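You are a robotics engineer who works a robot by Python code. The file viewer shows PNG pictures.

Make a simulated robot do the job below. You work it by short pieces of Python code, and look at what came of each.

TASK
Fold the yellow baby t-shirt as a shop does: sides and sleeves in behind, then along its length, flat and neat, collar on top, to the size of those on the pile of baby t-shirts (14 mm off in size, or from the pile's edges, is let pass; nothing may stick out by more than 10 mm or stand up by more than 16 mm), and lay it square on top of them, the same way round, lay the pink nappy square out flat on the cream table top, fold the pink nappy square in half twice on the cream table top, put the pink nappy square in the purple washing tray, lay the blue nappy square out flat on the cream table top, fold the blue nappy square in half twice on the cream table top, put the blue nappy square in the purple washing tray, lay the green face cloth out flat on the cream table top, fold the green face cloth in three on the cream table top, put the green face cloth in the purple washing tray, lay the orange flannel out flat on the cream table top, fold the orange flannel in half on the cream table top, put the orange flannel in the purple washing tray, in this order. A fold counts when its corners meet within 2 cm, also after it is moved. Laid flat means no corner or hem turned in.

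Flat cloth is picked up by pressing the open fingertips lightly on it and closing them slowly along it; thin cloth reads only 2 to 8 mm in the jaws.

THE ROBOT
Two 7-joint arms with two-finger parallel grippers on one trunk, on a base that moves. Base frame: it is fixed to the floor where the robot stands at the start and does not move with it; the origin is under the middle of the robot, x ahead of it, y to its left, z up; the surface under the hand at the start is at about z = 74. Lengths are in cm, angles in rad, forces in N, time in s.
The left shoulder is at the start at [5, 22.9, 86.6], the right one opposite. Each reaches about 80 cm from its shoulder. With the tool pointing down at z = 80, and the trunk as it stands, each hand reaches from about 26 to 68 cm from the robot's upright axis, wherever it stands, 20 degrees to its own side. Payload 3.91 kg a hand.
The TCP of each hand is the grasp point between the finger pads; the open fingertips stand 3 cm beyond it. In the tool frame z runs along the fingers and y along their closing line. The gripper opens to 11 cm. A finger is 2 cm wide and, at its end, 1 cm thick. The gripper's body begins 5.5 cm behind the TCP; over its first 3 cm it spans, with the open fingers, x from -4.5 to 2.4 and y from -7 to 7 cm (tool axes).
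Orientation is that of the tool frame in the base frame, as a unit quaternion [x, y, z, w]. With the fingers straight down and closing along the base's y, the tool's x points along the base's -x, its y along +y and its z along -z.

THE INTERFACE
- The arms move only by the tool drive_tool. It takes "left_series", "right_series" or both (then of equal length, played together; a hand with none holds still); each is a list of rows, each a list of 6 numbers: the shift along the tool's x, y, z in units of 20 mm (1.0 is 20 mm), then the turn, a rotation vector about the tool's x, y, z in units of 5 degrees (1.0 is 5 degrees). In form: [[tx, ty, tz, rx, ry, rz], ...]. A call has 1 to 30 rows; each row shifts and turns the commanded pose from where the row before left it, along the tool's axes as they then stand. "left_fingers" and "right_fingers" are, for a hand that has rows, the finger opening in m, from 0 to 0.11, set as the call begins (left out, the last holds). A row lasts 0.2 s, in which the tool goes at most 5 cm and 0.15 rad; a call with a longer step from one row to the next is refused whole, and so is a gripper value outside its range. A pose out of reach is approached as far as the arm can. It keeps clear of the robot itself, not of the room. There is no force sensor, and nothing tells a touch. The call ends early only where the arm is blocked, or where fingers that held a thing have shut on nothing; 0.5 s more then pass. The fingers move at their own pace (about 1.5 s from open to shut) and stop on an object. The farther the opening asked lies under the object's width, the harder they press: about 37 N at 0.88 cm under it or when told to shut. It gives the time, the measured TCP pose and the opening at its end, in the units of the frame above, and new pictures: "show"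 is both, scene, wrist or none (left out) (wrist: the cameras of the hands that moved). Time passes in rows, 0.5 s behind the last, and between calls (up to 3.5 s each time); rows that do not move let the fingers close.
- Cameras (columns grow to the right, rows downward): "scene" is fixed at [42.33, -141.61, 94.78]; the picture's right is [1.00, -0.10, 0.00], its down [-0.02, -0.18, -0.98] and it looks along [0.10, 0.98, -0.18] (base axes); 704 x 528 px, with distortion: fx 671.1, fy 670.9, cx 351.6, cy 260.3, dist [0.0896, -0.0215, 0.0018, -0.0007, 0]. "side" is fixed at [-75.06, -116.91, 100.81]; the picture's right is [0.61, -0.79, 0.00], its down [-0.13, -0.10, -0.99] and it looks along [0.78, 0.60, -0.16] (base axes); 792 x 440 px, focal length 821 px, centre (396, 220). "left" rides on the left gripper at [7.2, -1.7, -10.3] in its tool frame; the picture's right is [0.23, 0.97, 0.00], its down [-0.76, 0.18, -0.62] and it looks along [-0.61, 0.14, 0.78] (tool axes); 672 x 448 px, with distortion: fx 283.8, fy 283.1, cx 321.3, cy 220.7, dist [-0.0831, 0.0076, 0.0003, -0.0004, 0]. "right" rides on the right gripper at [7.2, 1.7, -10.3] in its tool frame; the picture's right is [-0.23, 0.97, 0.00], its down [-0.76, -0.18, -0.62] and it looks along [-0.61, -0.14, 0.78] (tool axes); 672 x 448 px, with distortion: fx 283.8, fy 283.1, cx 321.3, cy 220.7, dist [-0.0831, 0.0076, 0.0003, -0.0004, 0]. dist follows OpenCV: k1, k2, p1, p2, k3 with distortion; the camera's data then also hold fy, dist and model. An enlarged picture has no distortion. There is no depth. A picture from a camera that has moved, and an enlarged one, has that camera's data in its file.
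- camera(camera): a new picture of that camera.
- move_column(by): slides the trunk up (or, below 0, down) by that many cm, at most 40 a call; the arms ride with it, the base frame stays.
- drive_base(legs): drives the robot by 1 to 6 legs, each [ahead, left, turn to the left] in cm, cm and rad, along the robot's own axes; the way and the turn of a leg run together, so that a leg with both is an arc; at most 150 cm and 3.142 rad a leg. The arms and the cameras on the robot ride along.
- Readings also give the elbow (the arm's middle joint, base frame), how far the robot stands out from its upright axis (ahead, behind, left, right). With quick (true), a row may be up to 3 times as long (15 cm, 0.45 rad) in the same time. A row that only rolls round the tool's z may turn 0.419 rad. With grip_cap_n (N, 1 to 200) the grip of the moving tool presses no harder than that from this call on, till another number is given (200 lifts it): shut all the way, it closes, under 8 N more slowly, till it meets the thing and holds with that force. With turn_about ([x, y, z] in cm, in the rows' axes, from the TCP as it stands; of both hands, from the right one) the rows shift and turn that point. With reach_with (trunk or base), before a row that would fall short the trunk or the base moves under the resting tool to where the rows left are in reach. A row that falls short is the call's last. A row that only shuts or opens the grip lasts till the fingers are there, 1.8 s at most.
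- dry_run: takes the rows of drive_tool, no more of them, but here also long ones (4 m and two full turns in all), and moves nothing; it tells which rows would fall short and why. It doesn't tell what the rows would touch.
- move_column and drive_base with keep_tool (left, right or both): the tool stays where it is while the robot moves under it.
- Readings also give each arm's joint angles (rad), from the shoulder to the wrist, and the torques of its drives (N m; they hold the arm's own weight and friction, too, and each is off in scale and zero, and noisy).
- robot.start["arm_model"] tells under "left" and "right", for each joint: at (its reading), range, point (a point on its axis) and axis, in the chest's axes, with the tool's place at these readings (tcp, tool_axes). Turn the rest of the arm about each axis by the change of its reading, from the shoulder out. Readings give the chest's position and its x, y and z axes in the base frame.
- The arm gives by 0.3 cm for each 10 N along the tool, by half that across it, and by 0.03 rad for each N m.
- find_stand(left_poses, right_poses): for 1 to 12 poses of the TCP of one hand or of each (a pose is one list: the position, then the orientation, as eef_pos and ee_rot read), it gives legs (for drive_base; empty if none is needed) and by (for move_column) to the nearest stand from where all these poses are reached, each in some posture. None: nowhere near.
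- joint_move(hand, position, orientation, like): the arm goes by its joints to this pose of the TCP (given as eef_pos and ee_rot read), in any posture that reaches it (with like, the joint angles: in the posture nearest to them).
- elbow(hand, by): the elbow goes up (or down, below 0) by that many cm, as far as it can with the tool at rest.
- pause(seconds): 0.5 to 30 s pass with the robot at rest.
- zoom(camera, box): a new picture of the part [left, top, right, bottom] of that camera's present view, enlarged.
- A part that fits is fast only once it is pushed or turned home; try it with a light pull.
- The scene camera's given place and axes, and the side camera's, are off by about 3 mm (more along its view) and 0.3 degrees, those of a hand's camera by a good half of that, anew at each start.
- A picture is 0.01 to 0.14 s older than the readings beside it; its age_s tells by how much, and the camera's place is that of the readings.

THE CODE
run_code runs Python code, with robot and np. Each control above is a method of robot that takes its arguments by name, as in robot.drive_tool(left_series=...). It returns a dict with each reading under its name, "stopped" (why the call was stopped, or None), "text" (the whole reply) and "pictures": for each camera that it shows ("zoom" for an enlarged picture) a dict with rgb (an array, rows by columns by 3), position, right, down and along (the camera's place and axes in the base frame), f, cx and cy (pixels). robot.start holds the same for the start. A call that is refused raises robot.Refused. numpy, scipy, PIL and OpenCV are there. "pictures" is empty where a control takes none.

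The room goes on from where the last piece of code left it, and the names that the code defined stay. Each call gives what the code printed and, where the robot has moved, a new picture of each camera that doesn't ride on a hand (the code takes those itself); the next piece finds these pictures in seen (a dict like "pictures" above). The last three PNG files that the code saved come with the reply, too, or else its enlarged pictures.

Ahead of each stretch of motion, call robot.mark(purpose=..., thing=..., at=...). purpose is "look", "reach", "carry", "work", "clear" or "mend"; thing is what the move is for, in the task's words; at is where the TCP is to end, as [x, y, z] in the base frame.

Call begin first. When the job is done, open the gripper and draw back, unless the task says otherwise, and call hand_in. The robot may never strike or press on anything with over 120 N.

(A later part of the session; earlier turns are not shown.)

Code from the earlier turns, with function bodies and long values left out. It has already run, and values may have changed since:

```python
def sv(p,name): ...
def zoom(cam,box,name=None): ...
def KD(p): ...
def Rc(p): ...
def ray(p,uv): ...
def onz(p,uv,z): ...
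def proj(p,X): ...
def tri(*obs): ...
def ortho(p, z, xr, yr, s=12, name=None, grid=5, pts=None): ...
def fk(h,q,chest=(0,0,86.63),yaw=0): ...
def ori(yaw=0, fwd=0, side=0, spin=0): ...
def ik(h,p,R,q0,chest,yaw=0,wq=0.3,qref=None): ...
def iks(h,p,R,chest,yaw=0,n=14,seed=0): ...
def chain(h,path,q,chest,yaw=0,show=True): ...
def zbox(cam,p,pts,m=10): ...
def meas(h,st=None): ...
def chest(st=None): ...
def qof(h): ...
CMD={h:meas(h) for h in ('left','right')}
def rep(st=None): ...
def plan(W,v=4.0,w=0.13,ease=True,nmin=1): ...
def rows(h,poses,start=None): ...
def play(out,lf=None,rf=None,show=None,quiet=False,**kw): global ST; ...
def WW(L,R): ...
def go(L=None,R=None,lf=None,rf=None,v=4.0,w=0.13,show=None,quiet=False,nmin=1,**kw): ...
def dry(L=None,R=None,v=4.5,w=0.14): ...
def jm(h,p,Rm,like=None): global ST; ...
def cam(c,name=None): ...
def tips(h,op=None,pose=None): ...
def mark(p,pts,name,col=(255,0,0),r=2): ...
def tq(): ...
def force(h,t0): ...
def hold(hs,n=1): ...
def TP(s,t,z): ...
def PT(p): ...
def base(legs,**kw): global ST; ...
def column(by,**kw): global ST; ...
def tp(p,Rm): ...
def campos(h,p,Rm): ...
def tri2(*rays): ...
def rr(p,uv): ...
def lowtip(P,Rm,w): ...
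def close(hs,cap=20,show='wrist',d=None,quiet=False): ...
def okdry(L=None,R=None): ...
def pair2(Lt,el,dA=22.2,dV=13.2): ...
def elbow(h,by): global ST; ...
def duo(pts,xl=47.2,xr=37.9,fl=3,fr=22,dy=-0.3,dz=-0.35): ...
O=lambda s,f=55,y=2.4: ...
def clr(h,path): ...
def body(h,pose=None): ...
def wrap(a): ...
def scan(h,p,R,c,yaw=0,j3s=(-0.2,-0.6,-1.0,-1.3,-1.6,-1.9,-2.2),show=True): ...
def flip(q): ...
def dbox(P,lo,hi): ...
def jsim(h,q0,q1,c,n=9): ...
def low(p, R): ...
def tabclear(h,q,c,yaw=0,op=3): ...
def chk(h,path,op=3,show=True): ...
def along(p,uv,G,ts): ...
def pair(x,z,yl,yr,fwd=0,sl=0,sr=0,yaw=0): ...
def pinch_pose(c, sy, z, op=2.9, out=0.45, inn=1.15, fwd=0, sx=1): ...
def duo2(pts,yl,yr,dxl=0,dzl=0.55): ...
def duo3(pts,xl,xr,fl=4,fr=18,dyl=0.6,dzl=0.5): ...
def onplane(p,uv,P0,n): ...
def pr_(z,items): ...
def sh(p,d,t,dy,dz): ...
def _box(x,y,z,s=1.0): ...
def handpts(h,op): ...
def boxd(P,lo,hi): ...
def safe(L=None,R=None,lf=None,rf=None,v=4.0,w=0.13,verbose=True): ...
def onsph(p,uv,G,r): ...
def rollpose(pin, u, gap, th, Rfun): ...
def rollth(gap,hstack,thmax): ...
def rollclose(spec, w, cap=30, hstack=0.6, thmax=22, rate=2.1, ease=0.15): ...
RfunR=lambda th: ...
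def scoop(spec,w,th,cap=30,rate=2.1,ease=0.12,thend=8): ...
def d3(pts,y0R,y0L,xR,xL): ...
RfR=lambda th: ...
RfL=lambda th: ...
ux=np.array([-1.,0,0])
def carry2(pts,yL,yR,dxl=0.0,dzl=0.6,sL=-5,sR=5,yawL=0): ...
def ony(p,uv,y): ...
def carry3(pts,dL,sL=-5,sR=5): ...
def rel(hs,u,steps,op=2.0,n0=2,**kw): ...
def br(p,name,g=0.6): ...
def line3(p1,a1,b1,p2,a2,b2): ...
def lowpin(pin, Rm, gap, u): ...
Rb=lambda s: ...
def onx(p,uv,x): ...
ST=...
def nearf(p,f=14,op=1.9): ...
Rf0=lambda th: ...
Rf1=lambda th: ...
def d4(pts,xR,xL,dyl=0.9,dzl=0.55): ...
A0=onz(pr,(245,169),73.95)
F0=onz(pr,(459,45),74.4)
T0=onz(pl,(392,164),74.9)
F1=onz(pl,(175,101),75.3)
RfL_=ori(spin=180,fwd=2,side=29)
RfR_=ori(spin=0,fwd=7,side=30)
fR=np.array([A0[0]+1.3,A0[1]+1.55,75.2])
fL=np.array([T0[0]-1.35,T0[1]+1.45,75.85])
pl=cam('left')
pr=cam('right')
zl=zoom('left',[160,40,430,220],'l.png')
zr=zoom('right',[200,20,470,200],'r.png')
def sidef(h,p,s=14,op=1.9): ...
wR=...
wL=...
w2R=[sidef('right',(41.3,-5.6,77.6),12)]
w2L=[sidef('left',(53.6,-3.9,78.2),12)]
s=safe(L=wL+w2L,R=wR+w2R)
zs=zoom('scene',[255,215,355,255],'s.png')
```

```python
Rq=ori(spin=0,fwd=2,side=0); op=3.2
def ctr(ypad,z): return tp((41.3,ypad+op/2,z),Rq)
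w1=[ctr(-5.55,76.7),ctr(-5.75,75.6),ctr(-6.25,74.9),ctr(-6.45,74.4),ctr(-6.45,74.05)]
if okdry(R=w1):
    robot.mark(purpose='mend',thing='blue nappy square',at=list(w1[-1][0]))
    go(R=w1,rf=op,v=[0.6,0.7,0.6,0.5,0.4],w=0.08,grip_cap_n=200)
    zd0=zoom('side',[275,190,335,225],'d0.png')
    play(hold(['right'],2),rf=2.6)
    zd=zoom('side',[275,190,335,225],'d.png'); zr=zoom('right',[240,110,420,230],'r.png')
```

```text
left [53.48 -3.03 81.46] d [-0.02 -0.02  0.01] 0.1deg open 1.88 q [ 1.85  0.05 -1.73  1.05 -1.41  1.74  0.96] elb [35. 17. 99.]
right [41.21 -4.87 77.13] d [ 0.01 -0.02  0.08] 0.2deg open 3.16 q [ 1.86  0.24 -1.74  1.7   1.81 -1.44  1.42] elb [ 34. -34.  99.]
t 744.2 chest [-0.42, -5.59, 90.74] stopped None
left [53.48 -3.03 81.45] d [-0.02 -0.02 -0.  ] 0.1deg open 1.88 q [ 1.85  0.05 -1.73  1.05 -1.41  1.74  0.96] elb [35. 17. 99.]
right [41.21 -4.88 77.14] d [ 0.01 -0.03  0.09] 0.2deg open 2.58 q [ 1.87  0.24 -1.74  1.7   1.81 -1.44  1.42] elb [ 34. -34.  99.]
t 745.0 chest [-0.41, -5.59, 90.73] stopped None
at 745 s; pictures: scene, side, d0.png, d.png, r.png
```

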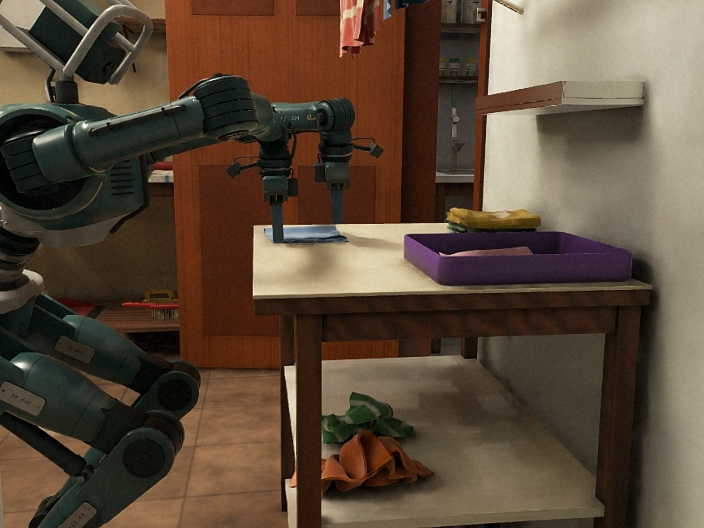

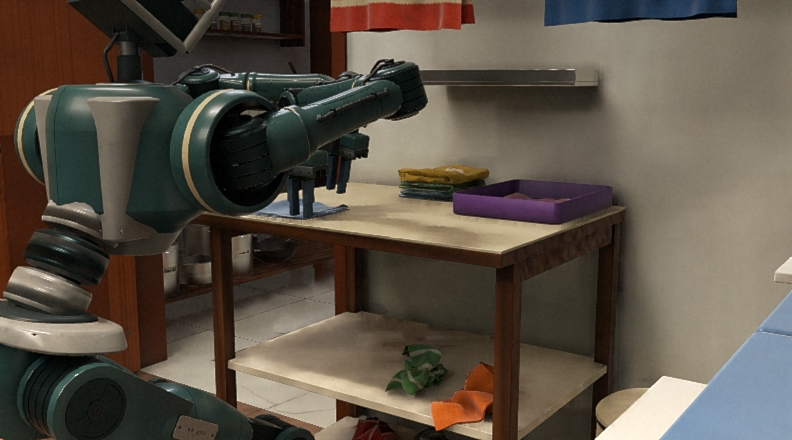

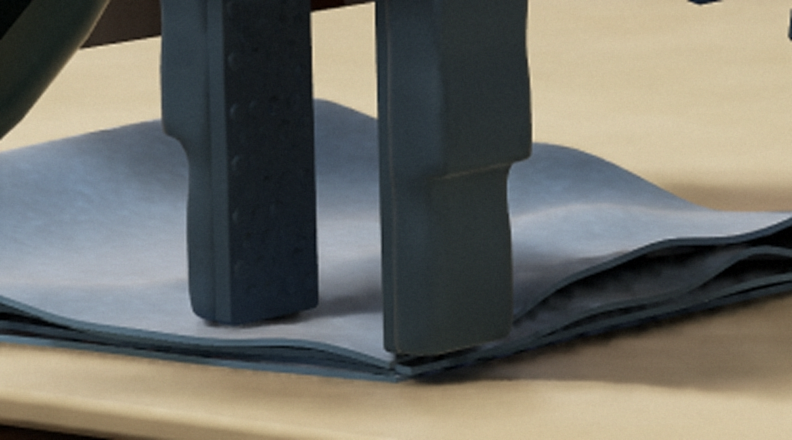

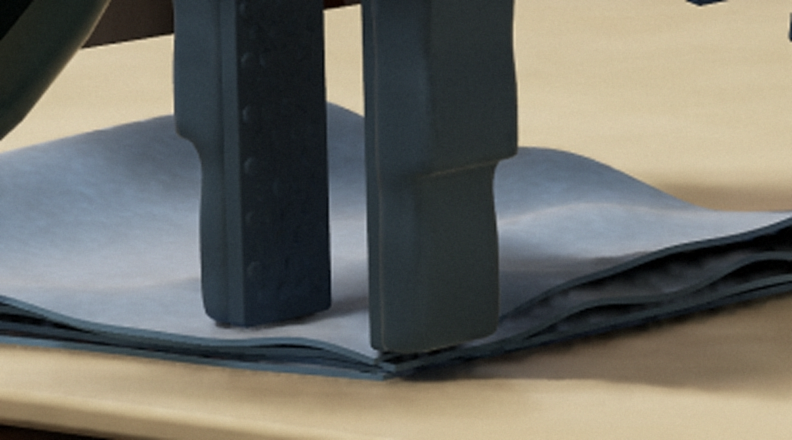

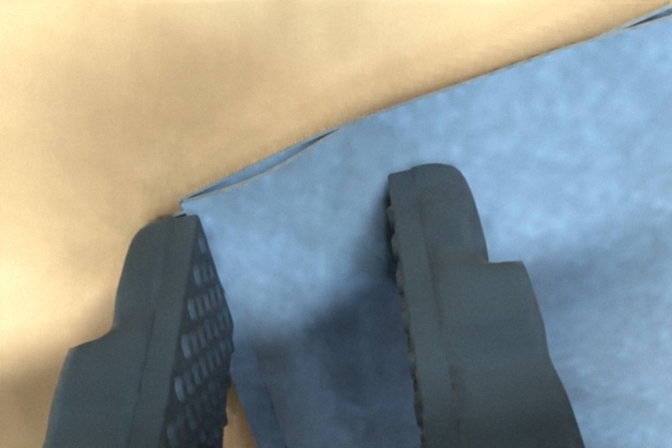

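```python
Rq2=ori(spin=0,fwd=2,side=-2.5)
c0=CMD['right'][0]+3*CMD['right'][1][:,2]
go(R=[tp(c0+[0,0,-0.16],Rq2)],v=0.2,w=0.03,quiet=True)
play(hold(['right'],2),rf=2.05)
zd=zoom('side',[275,190,335,225],'d.png'); zr=zoom('right',[240,110,420,230],'r.png')
```

```text
left [53.47 -3.03 81.46] d [-0.03 -0.02  0.01] 0.1deg open 1.88 q [ 1.85  0.05 -1.73  1.05 -1.41  1.74  0.96] elb [35. 17. 99.]
right [41.22 -4.68 77.16] d [0.02 0.04 0.27] 0.3deg open 2.02 q [ 1.87  0.21 -1.74  1.67  1.82 -1.47  1.42] elb [ 34. -33. 100.]
t 746.5 chest [-0.43, -5.58, 90.73] stopped None
at 747 s; pictures: scene, side, d.png, r.png
```

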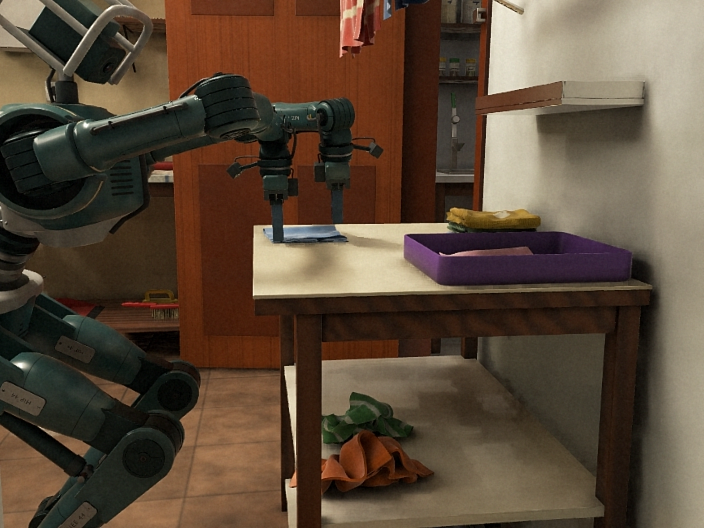

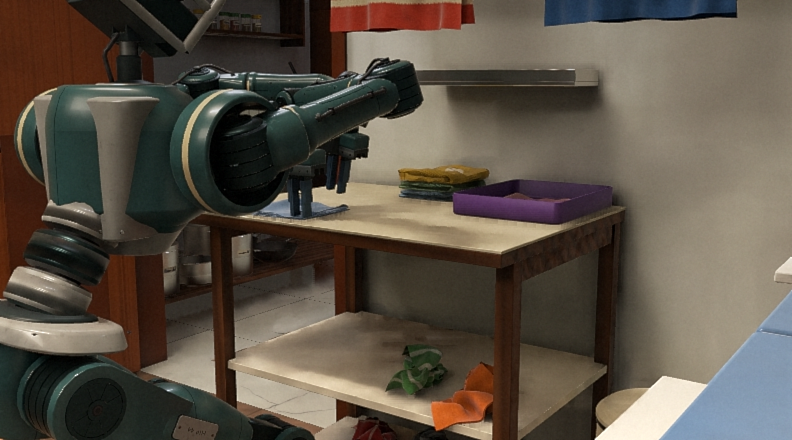

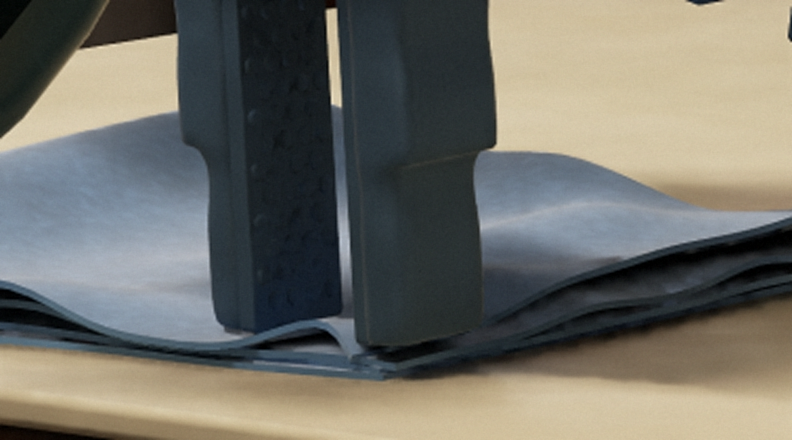

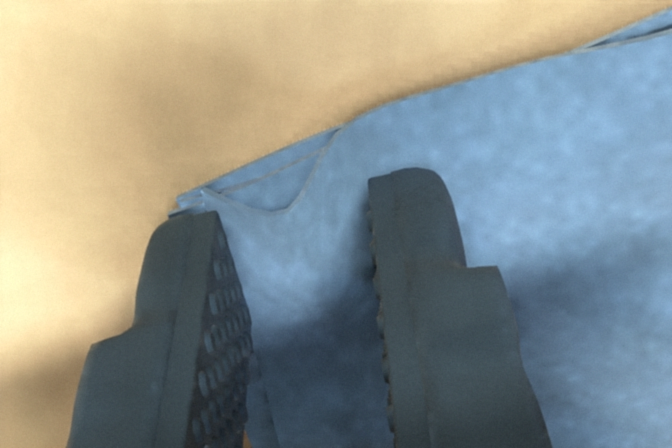

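```python
robot.mark(purpose='clear',thing='blue nappy square',at=[41,-5,81])
go(R=[tp(c0+[0,0,0.8],Rq2),tp(c0+[-0.3,0,4.0],ori(spin=10,fwd=4,side=2))],v=[0.7,1.6],w=0.1)
zd=zoom('side',[275,190,335,225],'d.png'); zs=zoom('scene',[255,215,355,255],'s.png'); pr=cam('right','r.png')
```

```text
left [53.5  -3.02 81.45] d [ 0.   -0.01 -0.  ] 0.1deg open 1.88 q [ 1.85  0.05 -1.73  1.05 -1.41  1.74  0.96] elb [35. 17. 99.]
right [40.79 -4.98 80.99] d [-0.   -0.03 -0.05] 0.2deg open 1.96 q [ 1.91  0.28 -1.66  1.72  1.83 -1.48  1.26] elb [ 33. -35. 101.]
t 748.0 chest [-0.4, -5.58, 90.73] stopped None
at 748 s; pictures: scene, side, d.png, s.png, r.png
```

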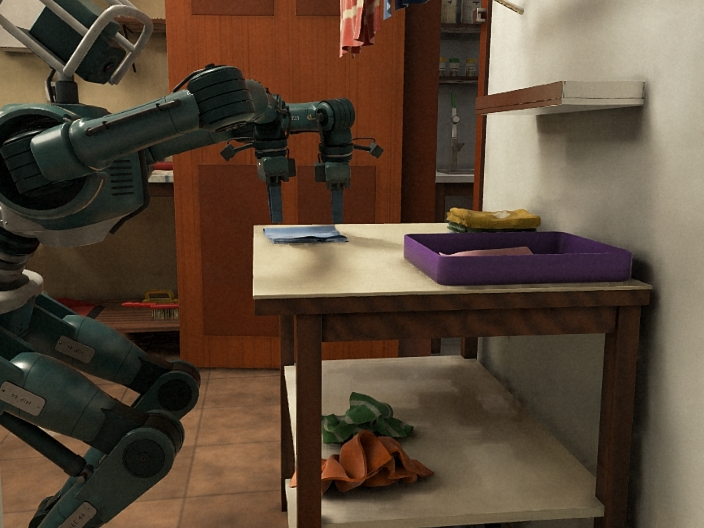

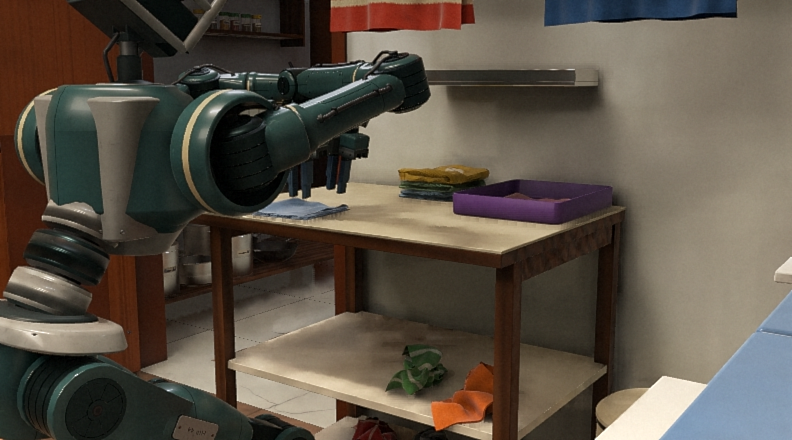

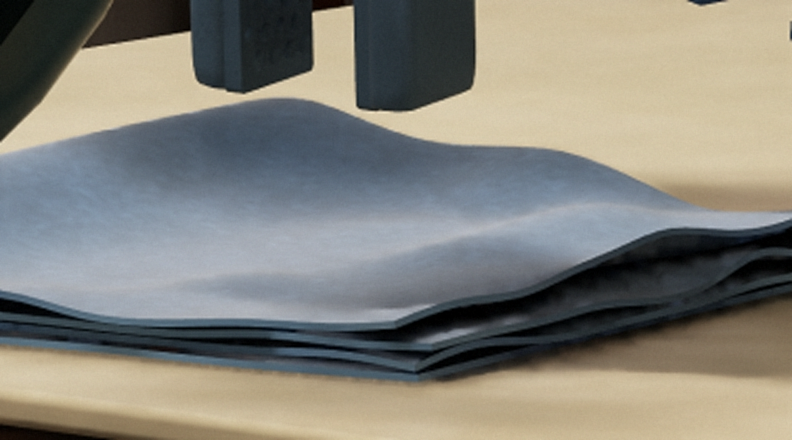

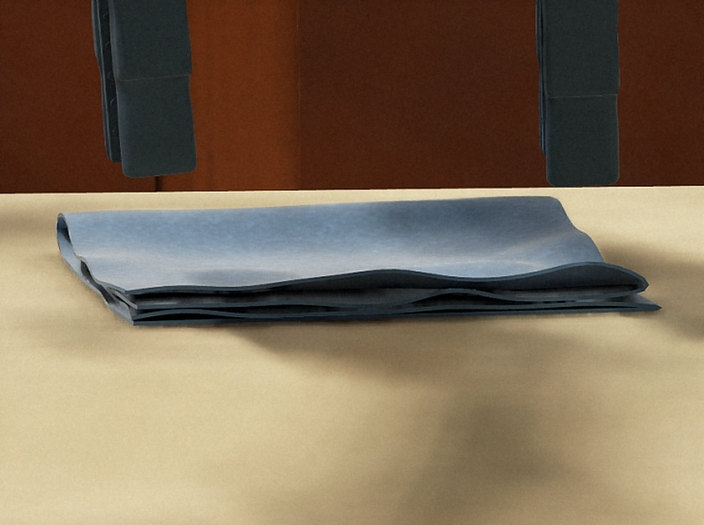

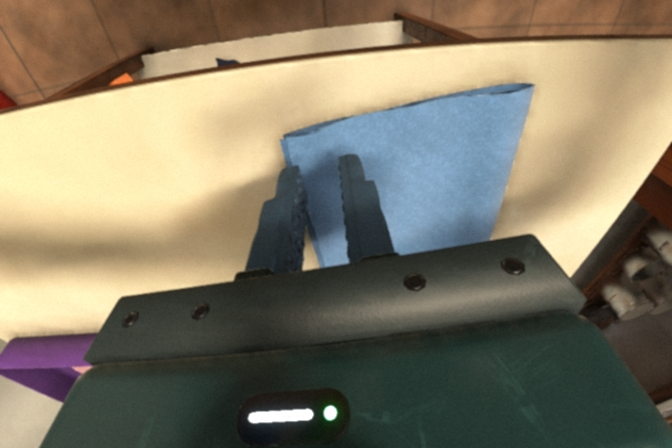

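```python
pr_(pr,[('A',(281,141),73.9),('D',(288,135),74.7),('foldend',(534,85),74.6),('edge',(300,52),73.7),('edge2',(520,38),73.7)])
RfR=lambda th: ori(spin=90,fwd=th,side=5); RfL=lambda th: ori(spin=264,fwd=th,side=-5)
wR=[tp((40.5,-6.0,79),ori(spin=45,fwd=5,side=10)),tp((40.8,-5.8,78.3),ori(spin=75,fwd=5,side=8)),tp((41.0,-5.2,77.3),RfR(5))]
wL=[tp((51.5,4,81),ori(spin=212,fwd=2,side=3)),tp((45.5,9.3,80.3),ori(spin=246,fwd=3,side=-5)),tp((39.3,8.0,78.0),RfL(5))]
clr('left',wL); clr('right',wR); s=safe(L=wL,R=wR,lf=4,rf=4,v=3.5)
if okdry(L=wL,R=wR) and min(s)>2:
    robot.mark(purpose='reach',thing='blue nappy square',at=list(wR[-1][0]))
    go(L=wL,R=wR,lf=4,rf=4,v=3.5)
    pl=cam('left'); pr=cam('right'); zl=zoom('left',[200,70,440,230],'l.png'); zr=zoom('right',[220,70,460,230],'r.png')
```

```text
A [40.96 -7.38 73.9 ]
D [40.21 -6.79 74.7 ]
foldend [37.94  7.81 74.6 ]
edge [35.91 -5.64 73.7 ]
edge2 [35.6   6.61 73.7 ]
[ 2.03  0.35 -1.88  1.37 -1.18  1.55  1.5 ] elb [ 32.  26. 103.] wrist [ 50.7   2.8 103. ] cam [56.2  8.5 94.7]
[ 2.07  0.7  -1.86  1.77 -1.19  1.44  2.17] elb [ 27.  36. 102.] wrist [ 44.3  11.2 102.2] cam [46.2 17.7 93. ]
[ 2.19  0.74 -1.97  2.06 -1.21  1.29  2.68] elb [ 25.  37. 104.] wrist [37.4  9.9 99.8] cam [37.2 16.5 90.5]
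[ 1.9   0.41 -1.63  1.84  1.82 -1.38  0.65] elb [ 32. -39. 100.] wrist [ 38.6  -9.8 100.6] cam [ 33.1 -12.   90.8]
[ 1.91  0.38 -1.66  1.82  1.82 -1.38  0.12] elb [ 32. -38. 100.] wrist [ 38.9  -8.8 100. ] cam [ 36.1 -14.1  90.2]
[ 1.93  0.32 -1.7   1.78  1.82 -1.39 -0.13] elb [ 33. -36. 101.] wrist [39.1 -7.1 99.1] cam [ 38.1 -13.5  89.7]
hand-hand [3.1 3.7 4.3 5.  5.6 6.3 7.  7.8 8.2 8.2 7.3 5.9 5.2] {'washing1': np.float64(4.0)}
left [39.09  8.21 80.99] d [ 0.05 -0.05  0.01] 0.2deg open 3.98 q [ 1.97  0.78 -1.72  2.06 -1.32  1.45  2.73] elb [ 26.  38. 100.]
right [40.69 -5.51 80.24] d [-0.05 -0.05 -0.04] 0.1deg open 3.98 q [ 1.81  0.33 -1.58  1.78  1.73 -1.5  -0.11] elb [ 34. -37.  98.]
t 751.0 chest [-0.4, -5.59, 90.73] stopped None
at 751 s; pictures: scene, side, l.png, r.png
```

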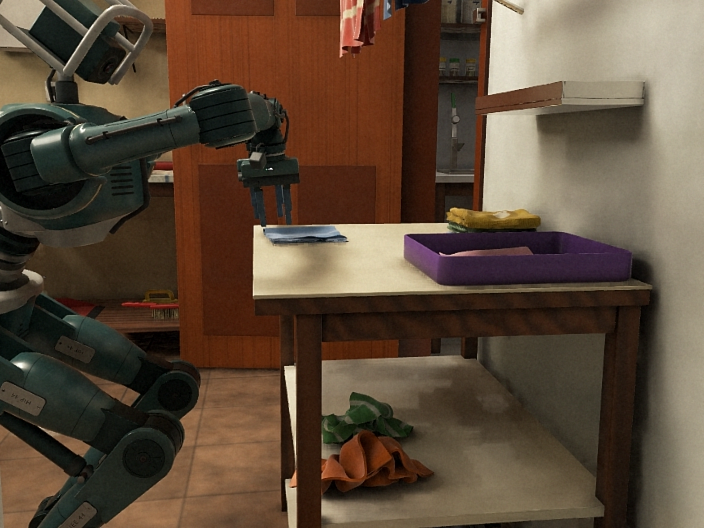

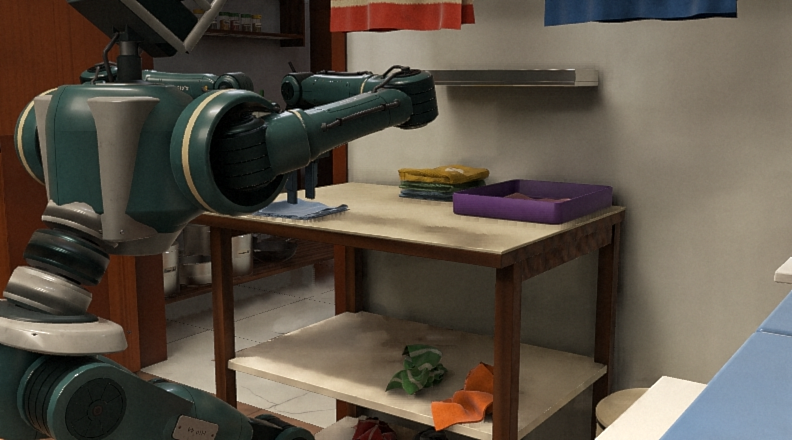

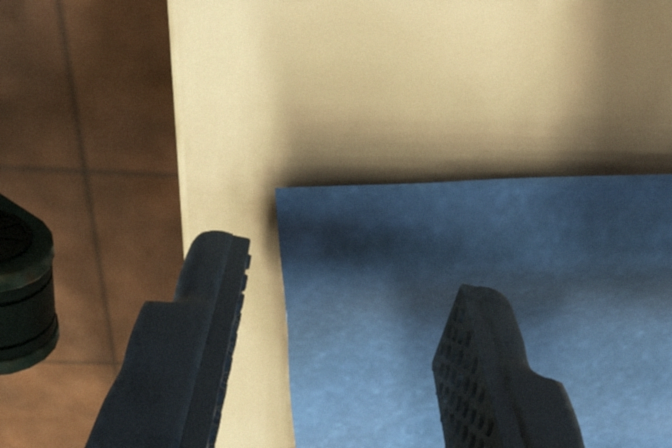

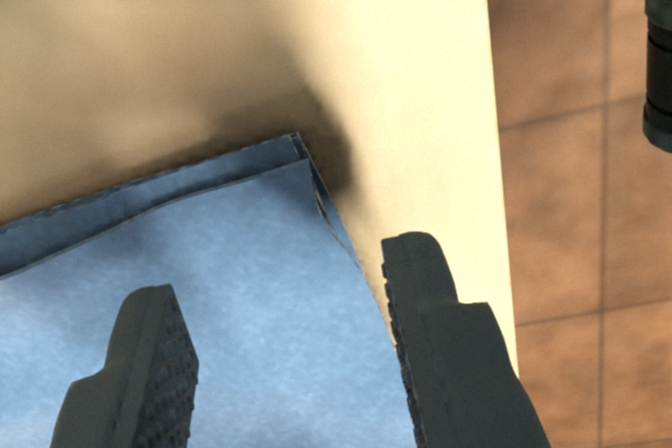

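```python
base([[-5,-1.5,0]],keep_tool='both')
pl=cam('left'); pr=cam('right'); zl=zoom('left',[200,70,440,230],'l.png'); zr=zoom('right',[220,70,460,230],'r.png')
```

```text
[-5.24, -7.21, -0.003] [51.0, 30.0, 49.0, 34.0]
left [39.08  8.09 80.96] d [0. 0. 0.] 0.0deg open 3.98 q [ 1.93  0.76 -1.72  1.88 -1.33  1.47  2.57] elb [22. 36. 99.]
right [40.77 -5.55 80.24] d [0. 0. 0.] 0.0deg open 3.98 q [ 1.8   0.24 -1.6   1.54  1.74 -1.5  -0.26] elb [ 29. -36.  98.]
t 752.7 chest [-5.39, -7.13, 90.77] stopped None
at 753 s; pictures: scene, side, l.png, r.png
```

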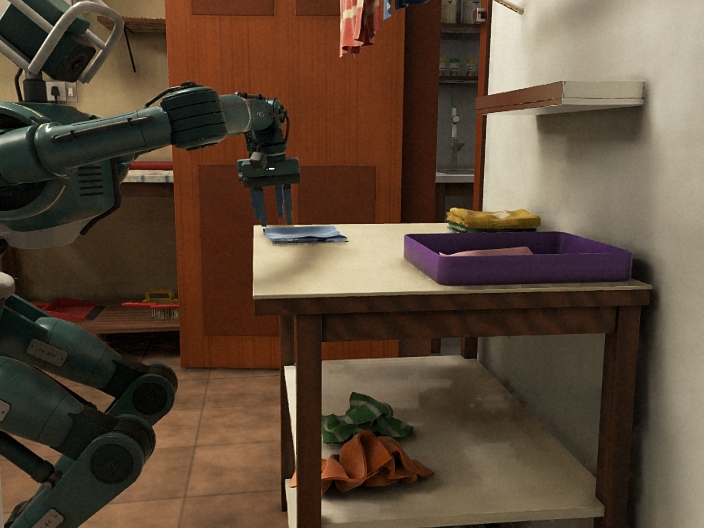

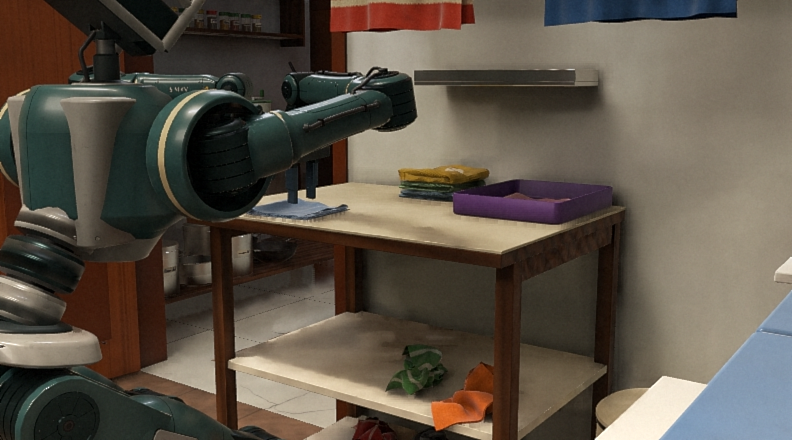

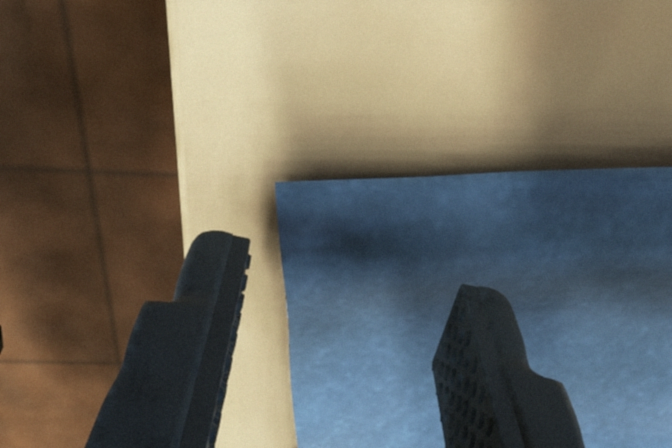

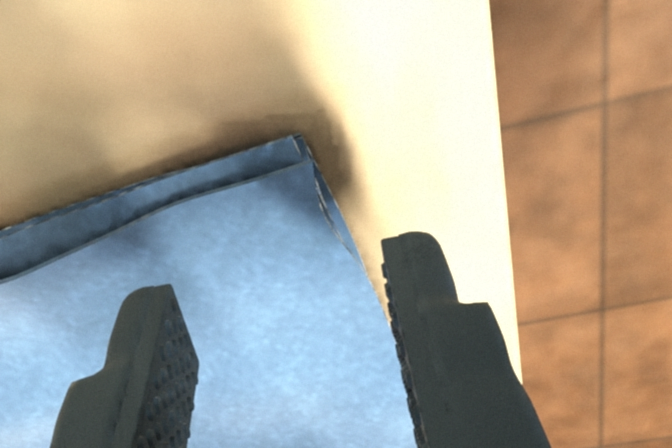

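```python
An=onz(zr,(301,134),73.9); Dn=onz(zr,(311,161),74.7); HR=onz(zr,(325,180),74.1); ER=onz(zr,(507,200),73.7)
Ln=onz(zl,(275,183),75.4); HL=onz(zl,(283,270),75.0); EL=onz(zl,(180,200),74.5); print(An,Dn,HR,ER); print(Ln,HL,EL)
RfR=lambda th,sp=90: ori(spin=sp,fwd=th,side=4); RfL=lambda th,sp=268: ori(spin=sp,fwd=th,side=-4)
pinR=np.array([HR[0]+2.85,Dn[1]+1.15+0.35,74.05]); pinL=np.array([HL[0]+2.85,Ln[1]-1.5+0.35,74.7])
pR2=np.array([ER[0]+0.7,pinR[1]-0.1,74.05]); pL2=np.array([EL[0]+0.7,pinL[1]+0.05,74.7]); print(pinR,pinL,pR2-pinR,pL2-pinL)
R0=rollpose(pinR,ux,4.0,4,lambda t:RfR(t,97)); L0=rollpose(pinL,ux,4.0,4,lambda t:RfL(t,274))
wR=[(R0[0]+[0,0,1.4],R0[1]),R0]; wL=[(L0[0]+[0,0,1.6],L0[1]),L0]
w2R=[rollpose(pinR*0.38+pR2*0.62,ux,4.0,6,lambda t:RfR(t,93)),rollpose(pinR*0.12+pR2*0.88,ux,4.0,17,RfR),rollpose(pR2,ux,4.0,30,RfR)]
w2L=[rollpose(pinL*0.38+pL2*0.62,ux,4.0,6,lambda t:RfL(t,270)),rollpose(pinL*0.12+pL2*0.88,ux,4.0,17,RfL),rollpose(pL2,ux,4.0,30,RfL)]
clr('left',wL+w2L)
ok=okdry(L=wL+w2L,R=wR+w2R); s=safe(L=wL+w2L,R=wR+w2R)
if ok and min(s)>1.5:
    go(L=wL,R=wR,v=[1.4,0.7])
    robot.mark(purpose='carry',thing='blue nappy square',at=list(w2R[-1][0]))
    go(L=w2L,R=w2R,v=0.9,w=0.085)
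zl=zoom('left',[220,90,440,250],'l.png'); zr=zoom('right',[220,90,440,250],'r.png'); zs=zoom('scene',[230,205,330,265],'s.png')
```

```text
[40.40068893 -7.15641278 73.9       ] [40.21313849 -6.88943232 74.7       ] [40.08444128 -6.12389659 74.1       ] [36.20862022 -4.60338452 73.7       ]
[38.05007516  8.87608067 75.4       ] [38.40357186  6.51230234 75.        ] [36.00927056  7.83473407 74.5       ]
[42.93444128 -5.38943232 74.05      ] [41.25357186  7.72608067 74.7       ] [-6.02582105 -0.1         0.        ] [-4.5443013  0.05       0.       ]
[ 2.07  0.7  -1.96  1.88 -1.25  1.32  2.72] elb [ 22.  34. 102.] wrist [37.7  9.1 98.1] cam [36.1 15.5 88.8]
[ 2.06  0.7  -2.    1.89 -1.27  1.28  2.73] elb [ 22.  34. 102.] wrist [37.7  9.1 96.5] cam [36.1 15.5 87.2]
[ 2.08  0.76 -1.99  2.03 -1.33  1.27  2.76] elb [ 21.  36. 102.] wrist [34.1  9.3 96.3] cam [33.4 15.8 87. ]
[ 1.76  0.88 -1.61  2.24 -1.69  1.45  2.92] elb [21. 38. 95.] wrist [28.9  9.3 95.1] cam [30.1 15.9 85.9]
[ 1.18  0.83 -1.08  2.42 -2.13  1.77  2.94] elb [21. 37. 83.] wrist [24.   9.1 92.7] cam [27.1 15.8 84. ]
hand-hand [5.2 5.3 5.3 5.4 5.4 5.3 5.2 5.1] {}
left [39.05  7.79 77.79] d [-0.    0.    0.23] 0.2deg open 3.98 q [ 1.88  0.74 -1.77  1.89 -1.38  1.42  2.76] elb [23. 35. 98.]
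right [40.71 -5.85 76.96] d [-0.03 -0.02  0.08] 0.2deg open 3.98 q [ 1.74  0.24 -1.63  1.56  1.68 -1.47 -0.38] elb [ 30. -36.  96.]
t 754.1 chest [-5.44, -7.12, 90.78] stopped None
left [33.51  7.95 76.42] d [ 0.03 -0.01  0.13] 0.5deg open 4.03 q [ 1.39  0.89 -1.3   2.42 -2.07  1.63  3.02] elb [21. 39. 88.]
right [33.61 -5.6  75.84] d [-0.07  0.    0.2 ] 0.4deg open 4.0 q [ 1.86  0.24 -1.76  2.1   1.22 -1.42  0.36] elb [ 29. -36.  99.]
t 757.0 chest [-5.46, -7.11, 90.67] stopped None
at 757 s; pictures: scene, side, l.png, r.png, s.png
```

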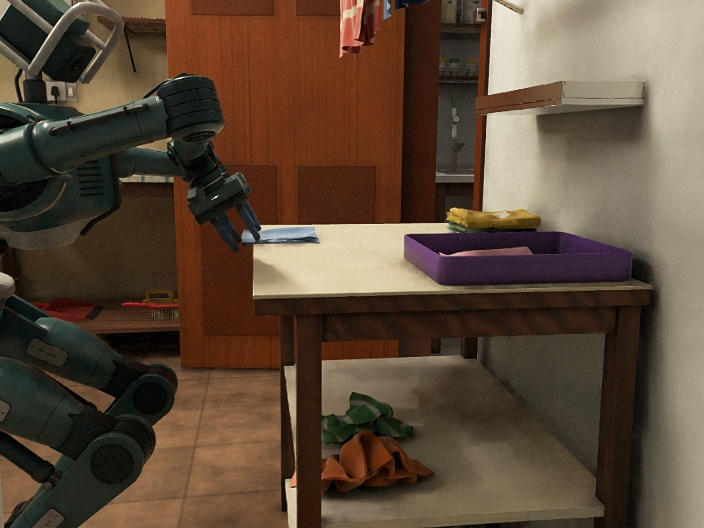

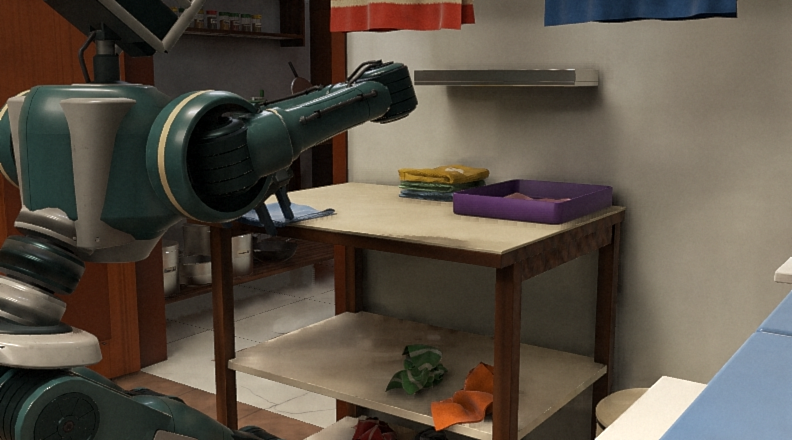

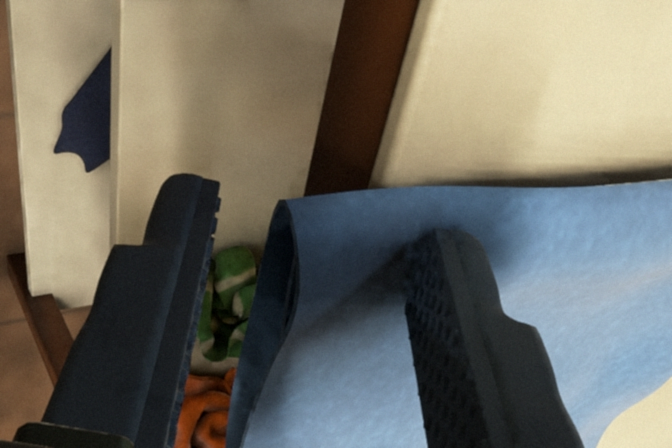

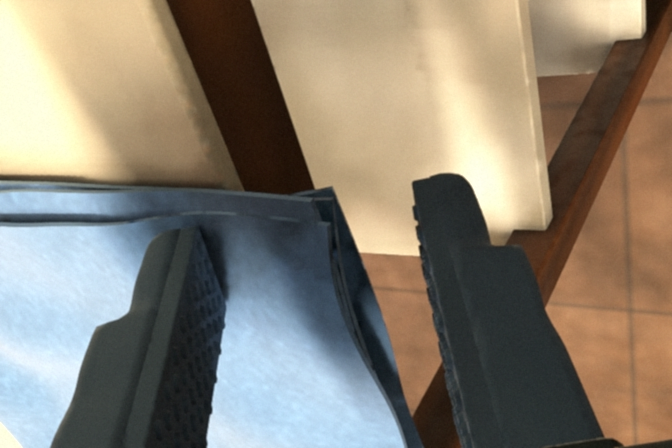

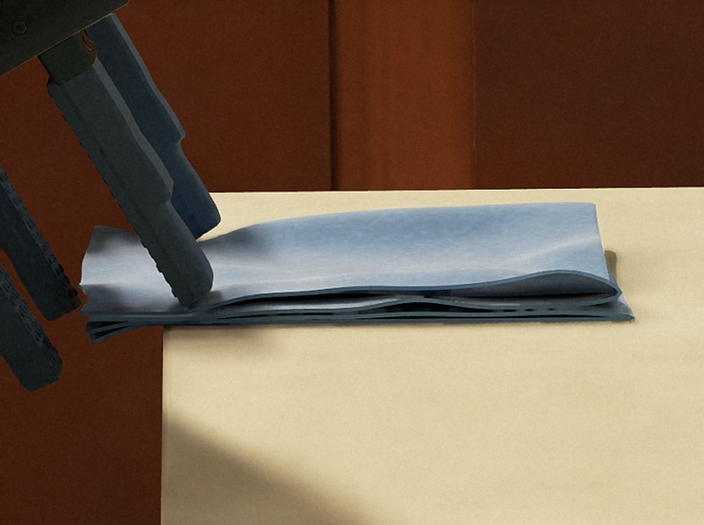

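```python
w=4.0; n=9; gs=[max(0.3,w-2.1*(0.2*i+0.12)) for i in range(1,n+1)]; print(np.round(gs,2))
thR=[37,43,43,41,37,31,26,22,22]; thL=[30,30,30,30,29,27,24,22,22]
oR=[rollpose(pR2+[0,0,0.14*max(0,1-g/1.5)],ux,g,t,RfR) for g,t in zip(gs,thR)]
oL=[rollpose(pL2+[0,0,0.14*max(0,1-g/1.5)],ux,g,t,RfL) for g,t in zip(gs,thL)]
t=robot.dry_run(left_series=rows('left',oL),right_series=rows('right',oR))['text']; print(t[:300])
if t.startswith('every row'):
    robot.mark(purpose='reach',thing='blue nappy square',at=list(oR[-1][0]))
    play({'left':oL,'right':oR},lf=0,rf=0,grip_cap_n=30)
zl=zoom('left',[250,110,410,230],'l.png'); zr=zoom('right',[240,110,400,230],'r.png'); zs=zoom('scene',[240,215,300,260],'s.png')
```

```text
[3.33 2.91 2.49 2.07 1.65 1.23 0.81 0.39 0.3 ]
every row is in reach
left [35.45  7.82 77.96] d [ 0.   -0.15  0.43] 0.6deg open 0.56 q [ 1.44  0.84 -1.24  2.26 -1.88  1.66  2.9 ] elb [22. 38. 88.]
right [35.54 -5.68 77.24] d [-0.11 -0.    0.36] 0.8deg open 0.45 q [ 1.86  0.28 -1.72  1.97  1.4  -1.38  0.16] elb [ 29. -37.  99.]
t 759.1 chest [-5.48, -7.17, 90.75] stopped None
at 759 s; pictures: scene, side, l.png, r.png, s.png
```

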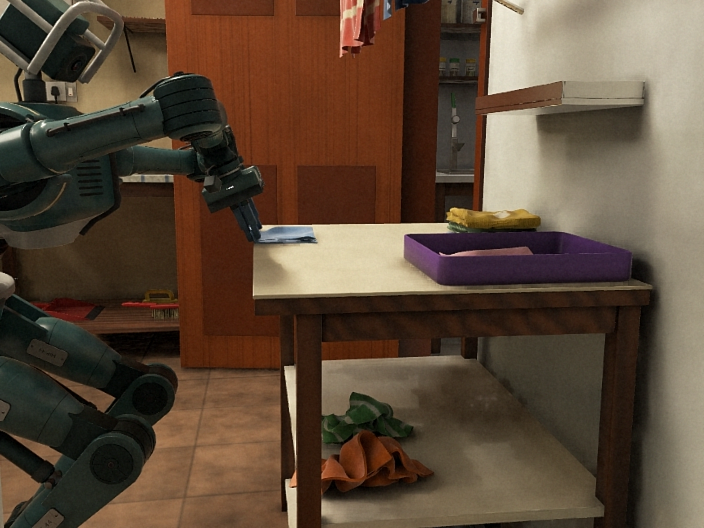

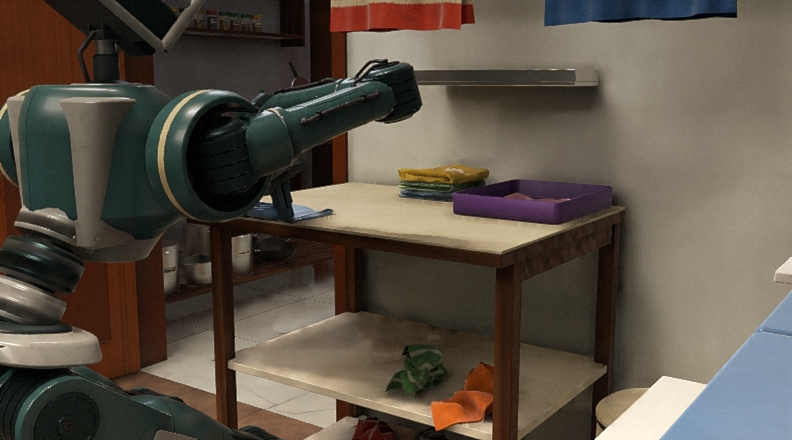

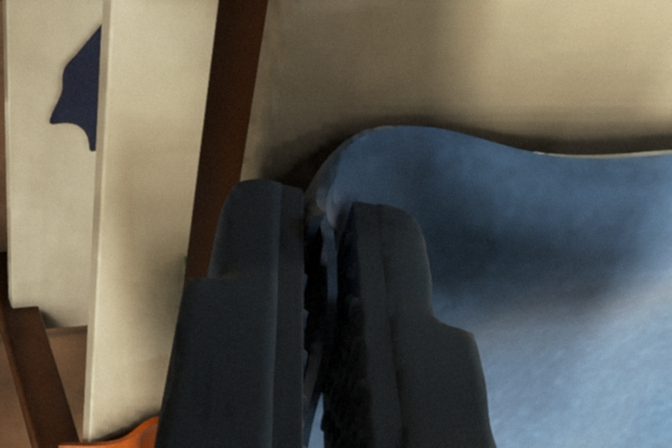

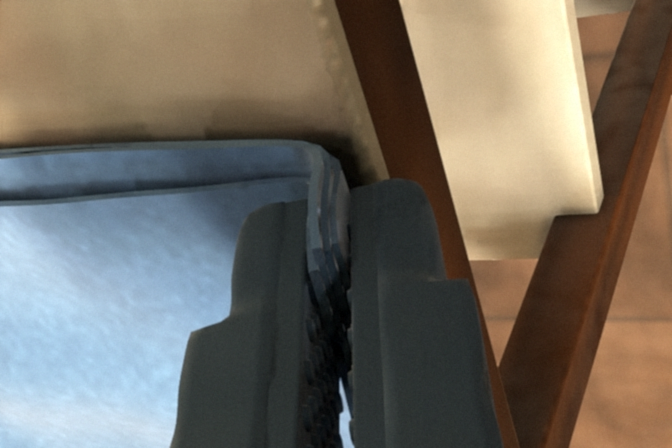

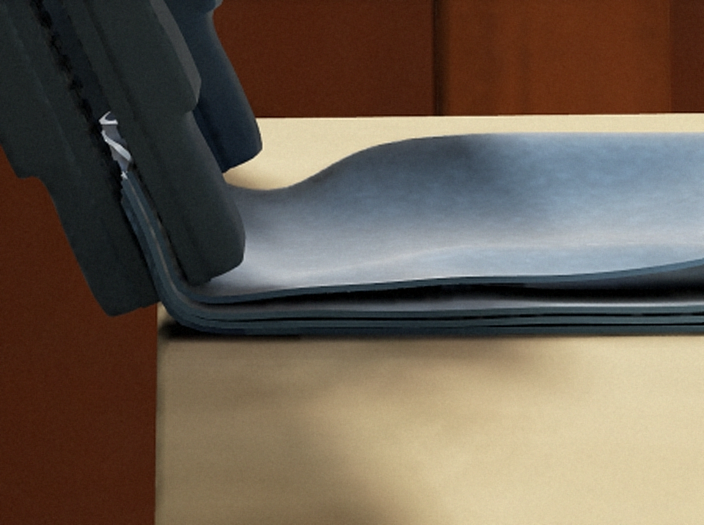

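```python
tR=CMD['right'][0]+3*CMD['right'][1][:,2]; tL=CMD['left'][0]+3*CMD['left'][1][:,2]; dL=tL-tR; print(tR,tL)
def carry3(pts,dL):
    wL=[tp(np.array((x,y,z))+dL,RfL(f)) for x,y,z,f in pts]
    wR=[tp((x,y,z),RfR(f)) for x,y,z,f in pts]
    return wL,wR
y0=tR[1]
wL,wR=carry3([(38.8,y0,76.8,26),(43.0,y0,81.2,34),(47,y0,86,45),(48.6,y0,90.3,53),(48.4,y0,93.3,55)],dL)
ok=okdry(wL,wR); s=safe(wL,wR)
if ok and min(s)>2:
    robot.mark(purpose='carry',thing='blue nappy square',at=[60.7,-36.8,95])
    go(wL,wR,v=2.1)
    zs=zoom('scene',[280,125,370,250],'s.png')
    if min(ST['left_opening'],ST['right_opening'])>0.25:
        bx,by,bh=ST['robot x, y, heading']
        base([[9.3-bx,-38.8-by,-bh]])
pr=cam('right','r.png'); pl=cam('left','l.png')
```

```text
[36.76954265 -5.48551264 74.10594589] [36.5702777   7.77738554 74.75561487]
hand-hand [5.3 5.1 5.  4.8 4.7 4.5 4.5] {}
left [45.72  7.91 95.64] d [-0.02  0.01 -0.03] 0.2deg open 0.42 q [ 1.68  0.74 -1.14  2.05 -2.17  1.62  2.74] elb [24. 35. 94.]
right [45.93 -5.6  95.  ] d [-0.01  0.01 -0.02] 0.3deg open 0.42 q [ 2.12  0.26 -1.68  1.77  1.14 -1.41  0.04] elb [ 26. -36. 107.]
t 762.1 chest [-5.43, -7.12, 90.83] stopped None
[9.09, -38.68, -0.005] [54.0, 30.0, 49.0, 34.0]
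left [ 60.12 -23.73  95.64] d [0. 0. 0.] 0.0deg open 0.42 q [ 1.68  0.74 -1.14  2.05 -2.17  1.62  2.74] elb [38.  4. 94.]
right [ 60.26 -37.22  94.98] d [0. 0. 0.] 0.0deg open 0.42 q [ 2.12  0.26 -1.68  1.77  1.14 -1.41  0.04] elb [ 40. -68. 107.]
t 765.7 chest [8.91, -38.68, 90.79] stopped None
at 767 s; pictures: scene, side, s.png, r.png, l.png
```

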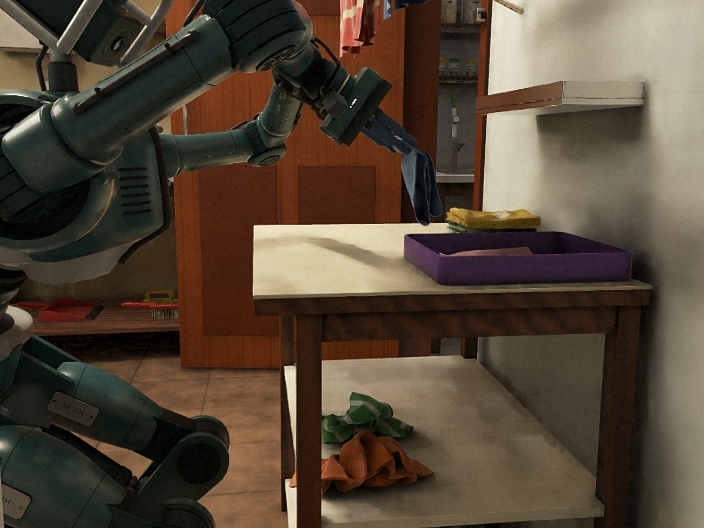

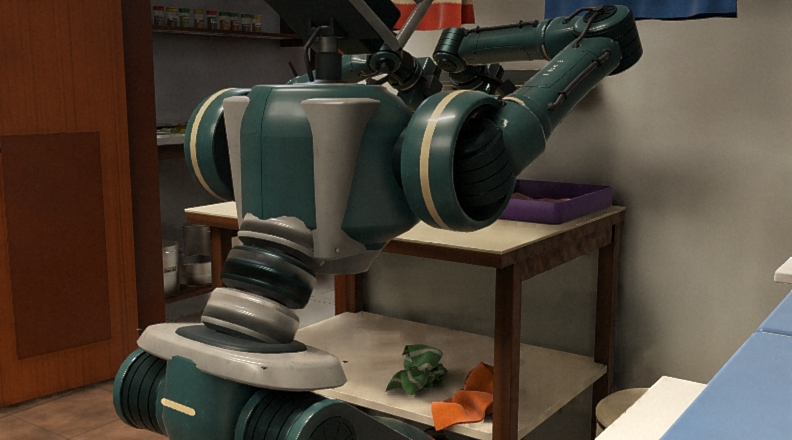

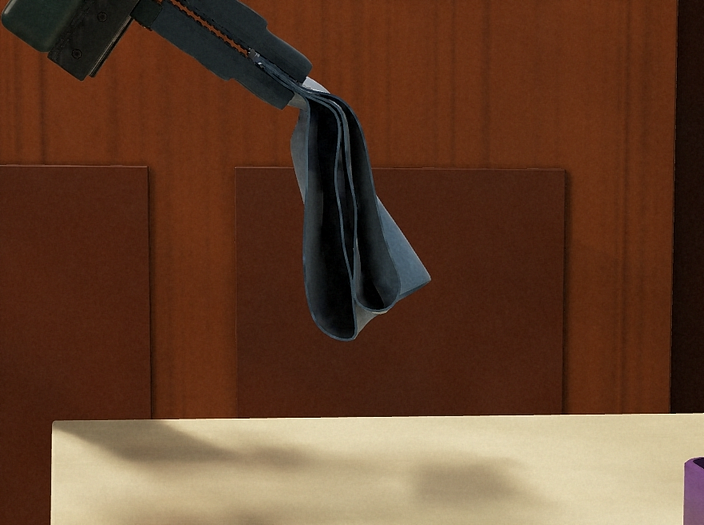

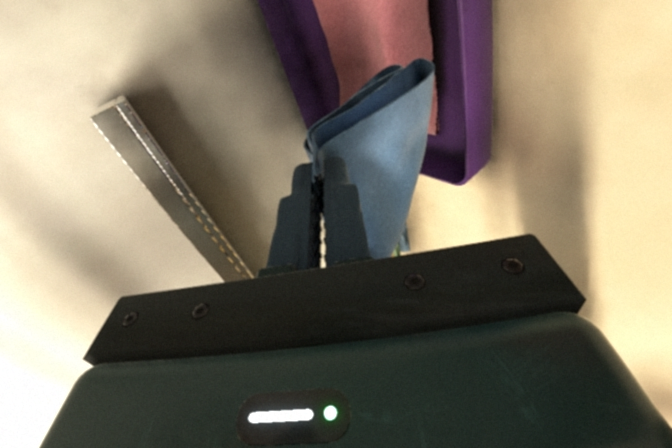

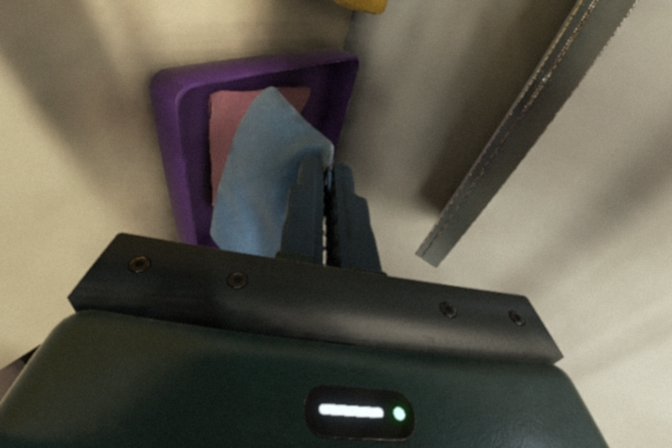

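```python
tR=CMD['right'][0]+3*CMD['right'][1][:,2]; tL=CMD['left'][0]+3*CMD['left'][1][:,2]; dL=tL-tR; dL[0]=-0.2; print(tR,tL)
yR=-43.0
wL,wR=carry3([(63.8,-41,92.6,56),(68,yR,90.5,58),(76,yR,89.5,58),(80.5,yR,88.6,55),(82.8,yR,87.5,52)],dL)
ok=okdry(wL,wR); s=safe(wL,wR); print(s)
clr('right',wR)
if ok and s[1]>1.8:
    robot.mark(purpose='carry',thing='blue nappy square',at=[70.5,-43,79])
    go(wL,wR,v=2.0)
    pr=cam('right','r.png'); pl=cam('left','l.png')
    zs=zoom('scene',[440,120,660,300],'s.png')
```

```text
[ 62.71014206 -37.09528389  93.2533704 ] [ 62.57517462 -23.86355637  93.92119801]
hand-hand [4.5 4.4 4.4 4.4 4.4 4.4 4.5 4.5] {'washing1': np.float64(3.0), 'washing2': np.float64(5.0), 'shelf': np.float64(2.5)}
(np.float64(4.389994096097561), np.float64(2.500406223118284))
[ 2.11  0.37 -1.71  1.85  1.1  -1.37  0.03] elb [ 39. -71. 106.] wrist [ 45.6 -41.8 104.9] cam [ 51.8 -48.6  98.1]
[ 2.    0.42 -1.71  1.79  0.96 -1.3  -0.03] elb [ 40. -72. 103.] wrist [ 49.3 -43.8 102.1] cam [ 55.8 -50.6  95.6]
[ 1.87  0.33 -1.66  1.46  0.91 -1.18 -0.23] elb [ 42. -70.  99.] wrist [ 57.3 -43.8 101.1] cam [ 63.8 -50.6  94.6]
[ 1.79  0.24 -1.59  1.19  0.96 -1.11 -0.43] elb [ 44. -67.  98.] wrist [ 62.5 -43.9 101.2] cam [ 68.6 -50.6  94.3]
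[ 1.75  0.16 -1.54  0.99  1.   -1.09 -0.57] elb [ 44. -65.  96.] wrist [ 65.5 -43.9 101. ] cam [ 71.3 -50.7  93.8]
left [ 80.2  -29.69  90.02] d [-0.04 -0.05  0.01] 0.2deg open 0.42 q [ 1.61  0.28 -1.26  1.11 -2.31  1.2   2.42] elb [44. -9. 93.]
right [ 80.37 -43.13  89.33] d [-0.07 -0.   -0.01] 0.5deg open 0.42 q [ 1.84  0.16 -1.73  1.    1.14 -1.   -0.51] elb [ 44. -65.  99.]
t 769.9 chest [8.85, -38.68, 90.86] stopped None
at 770 s; pictures: scene, side, r.png, l.png, s.png
```

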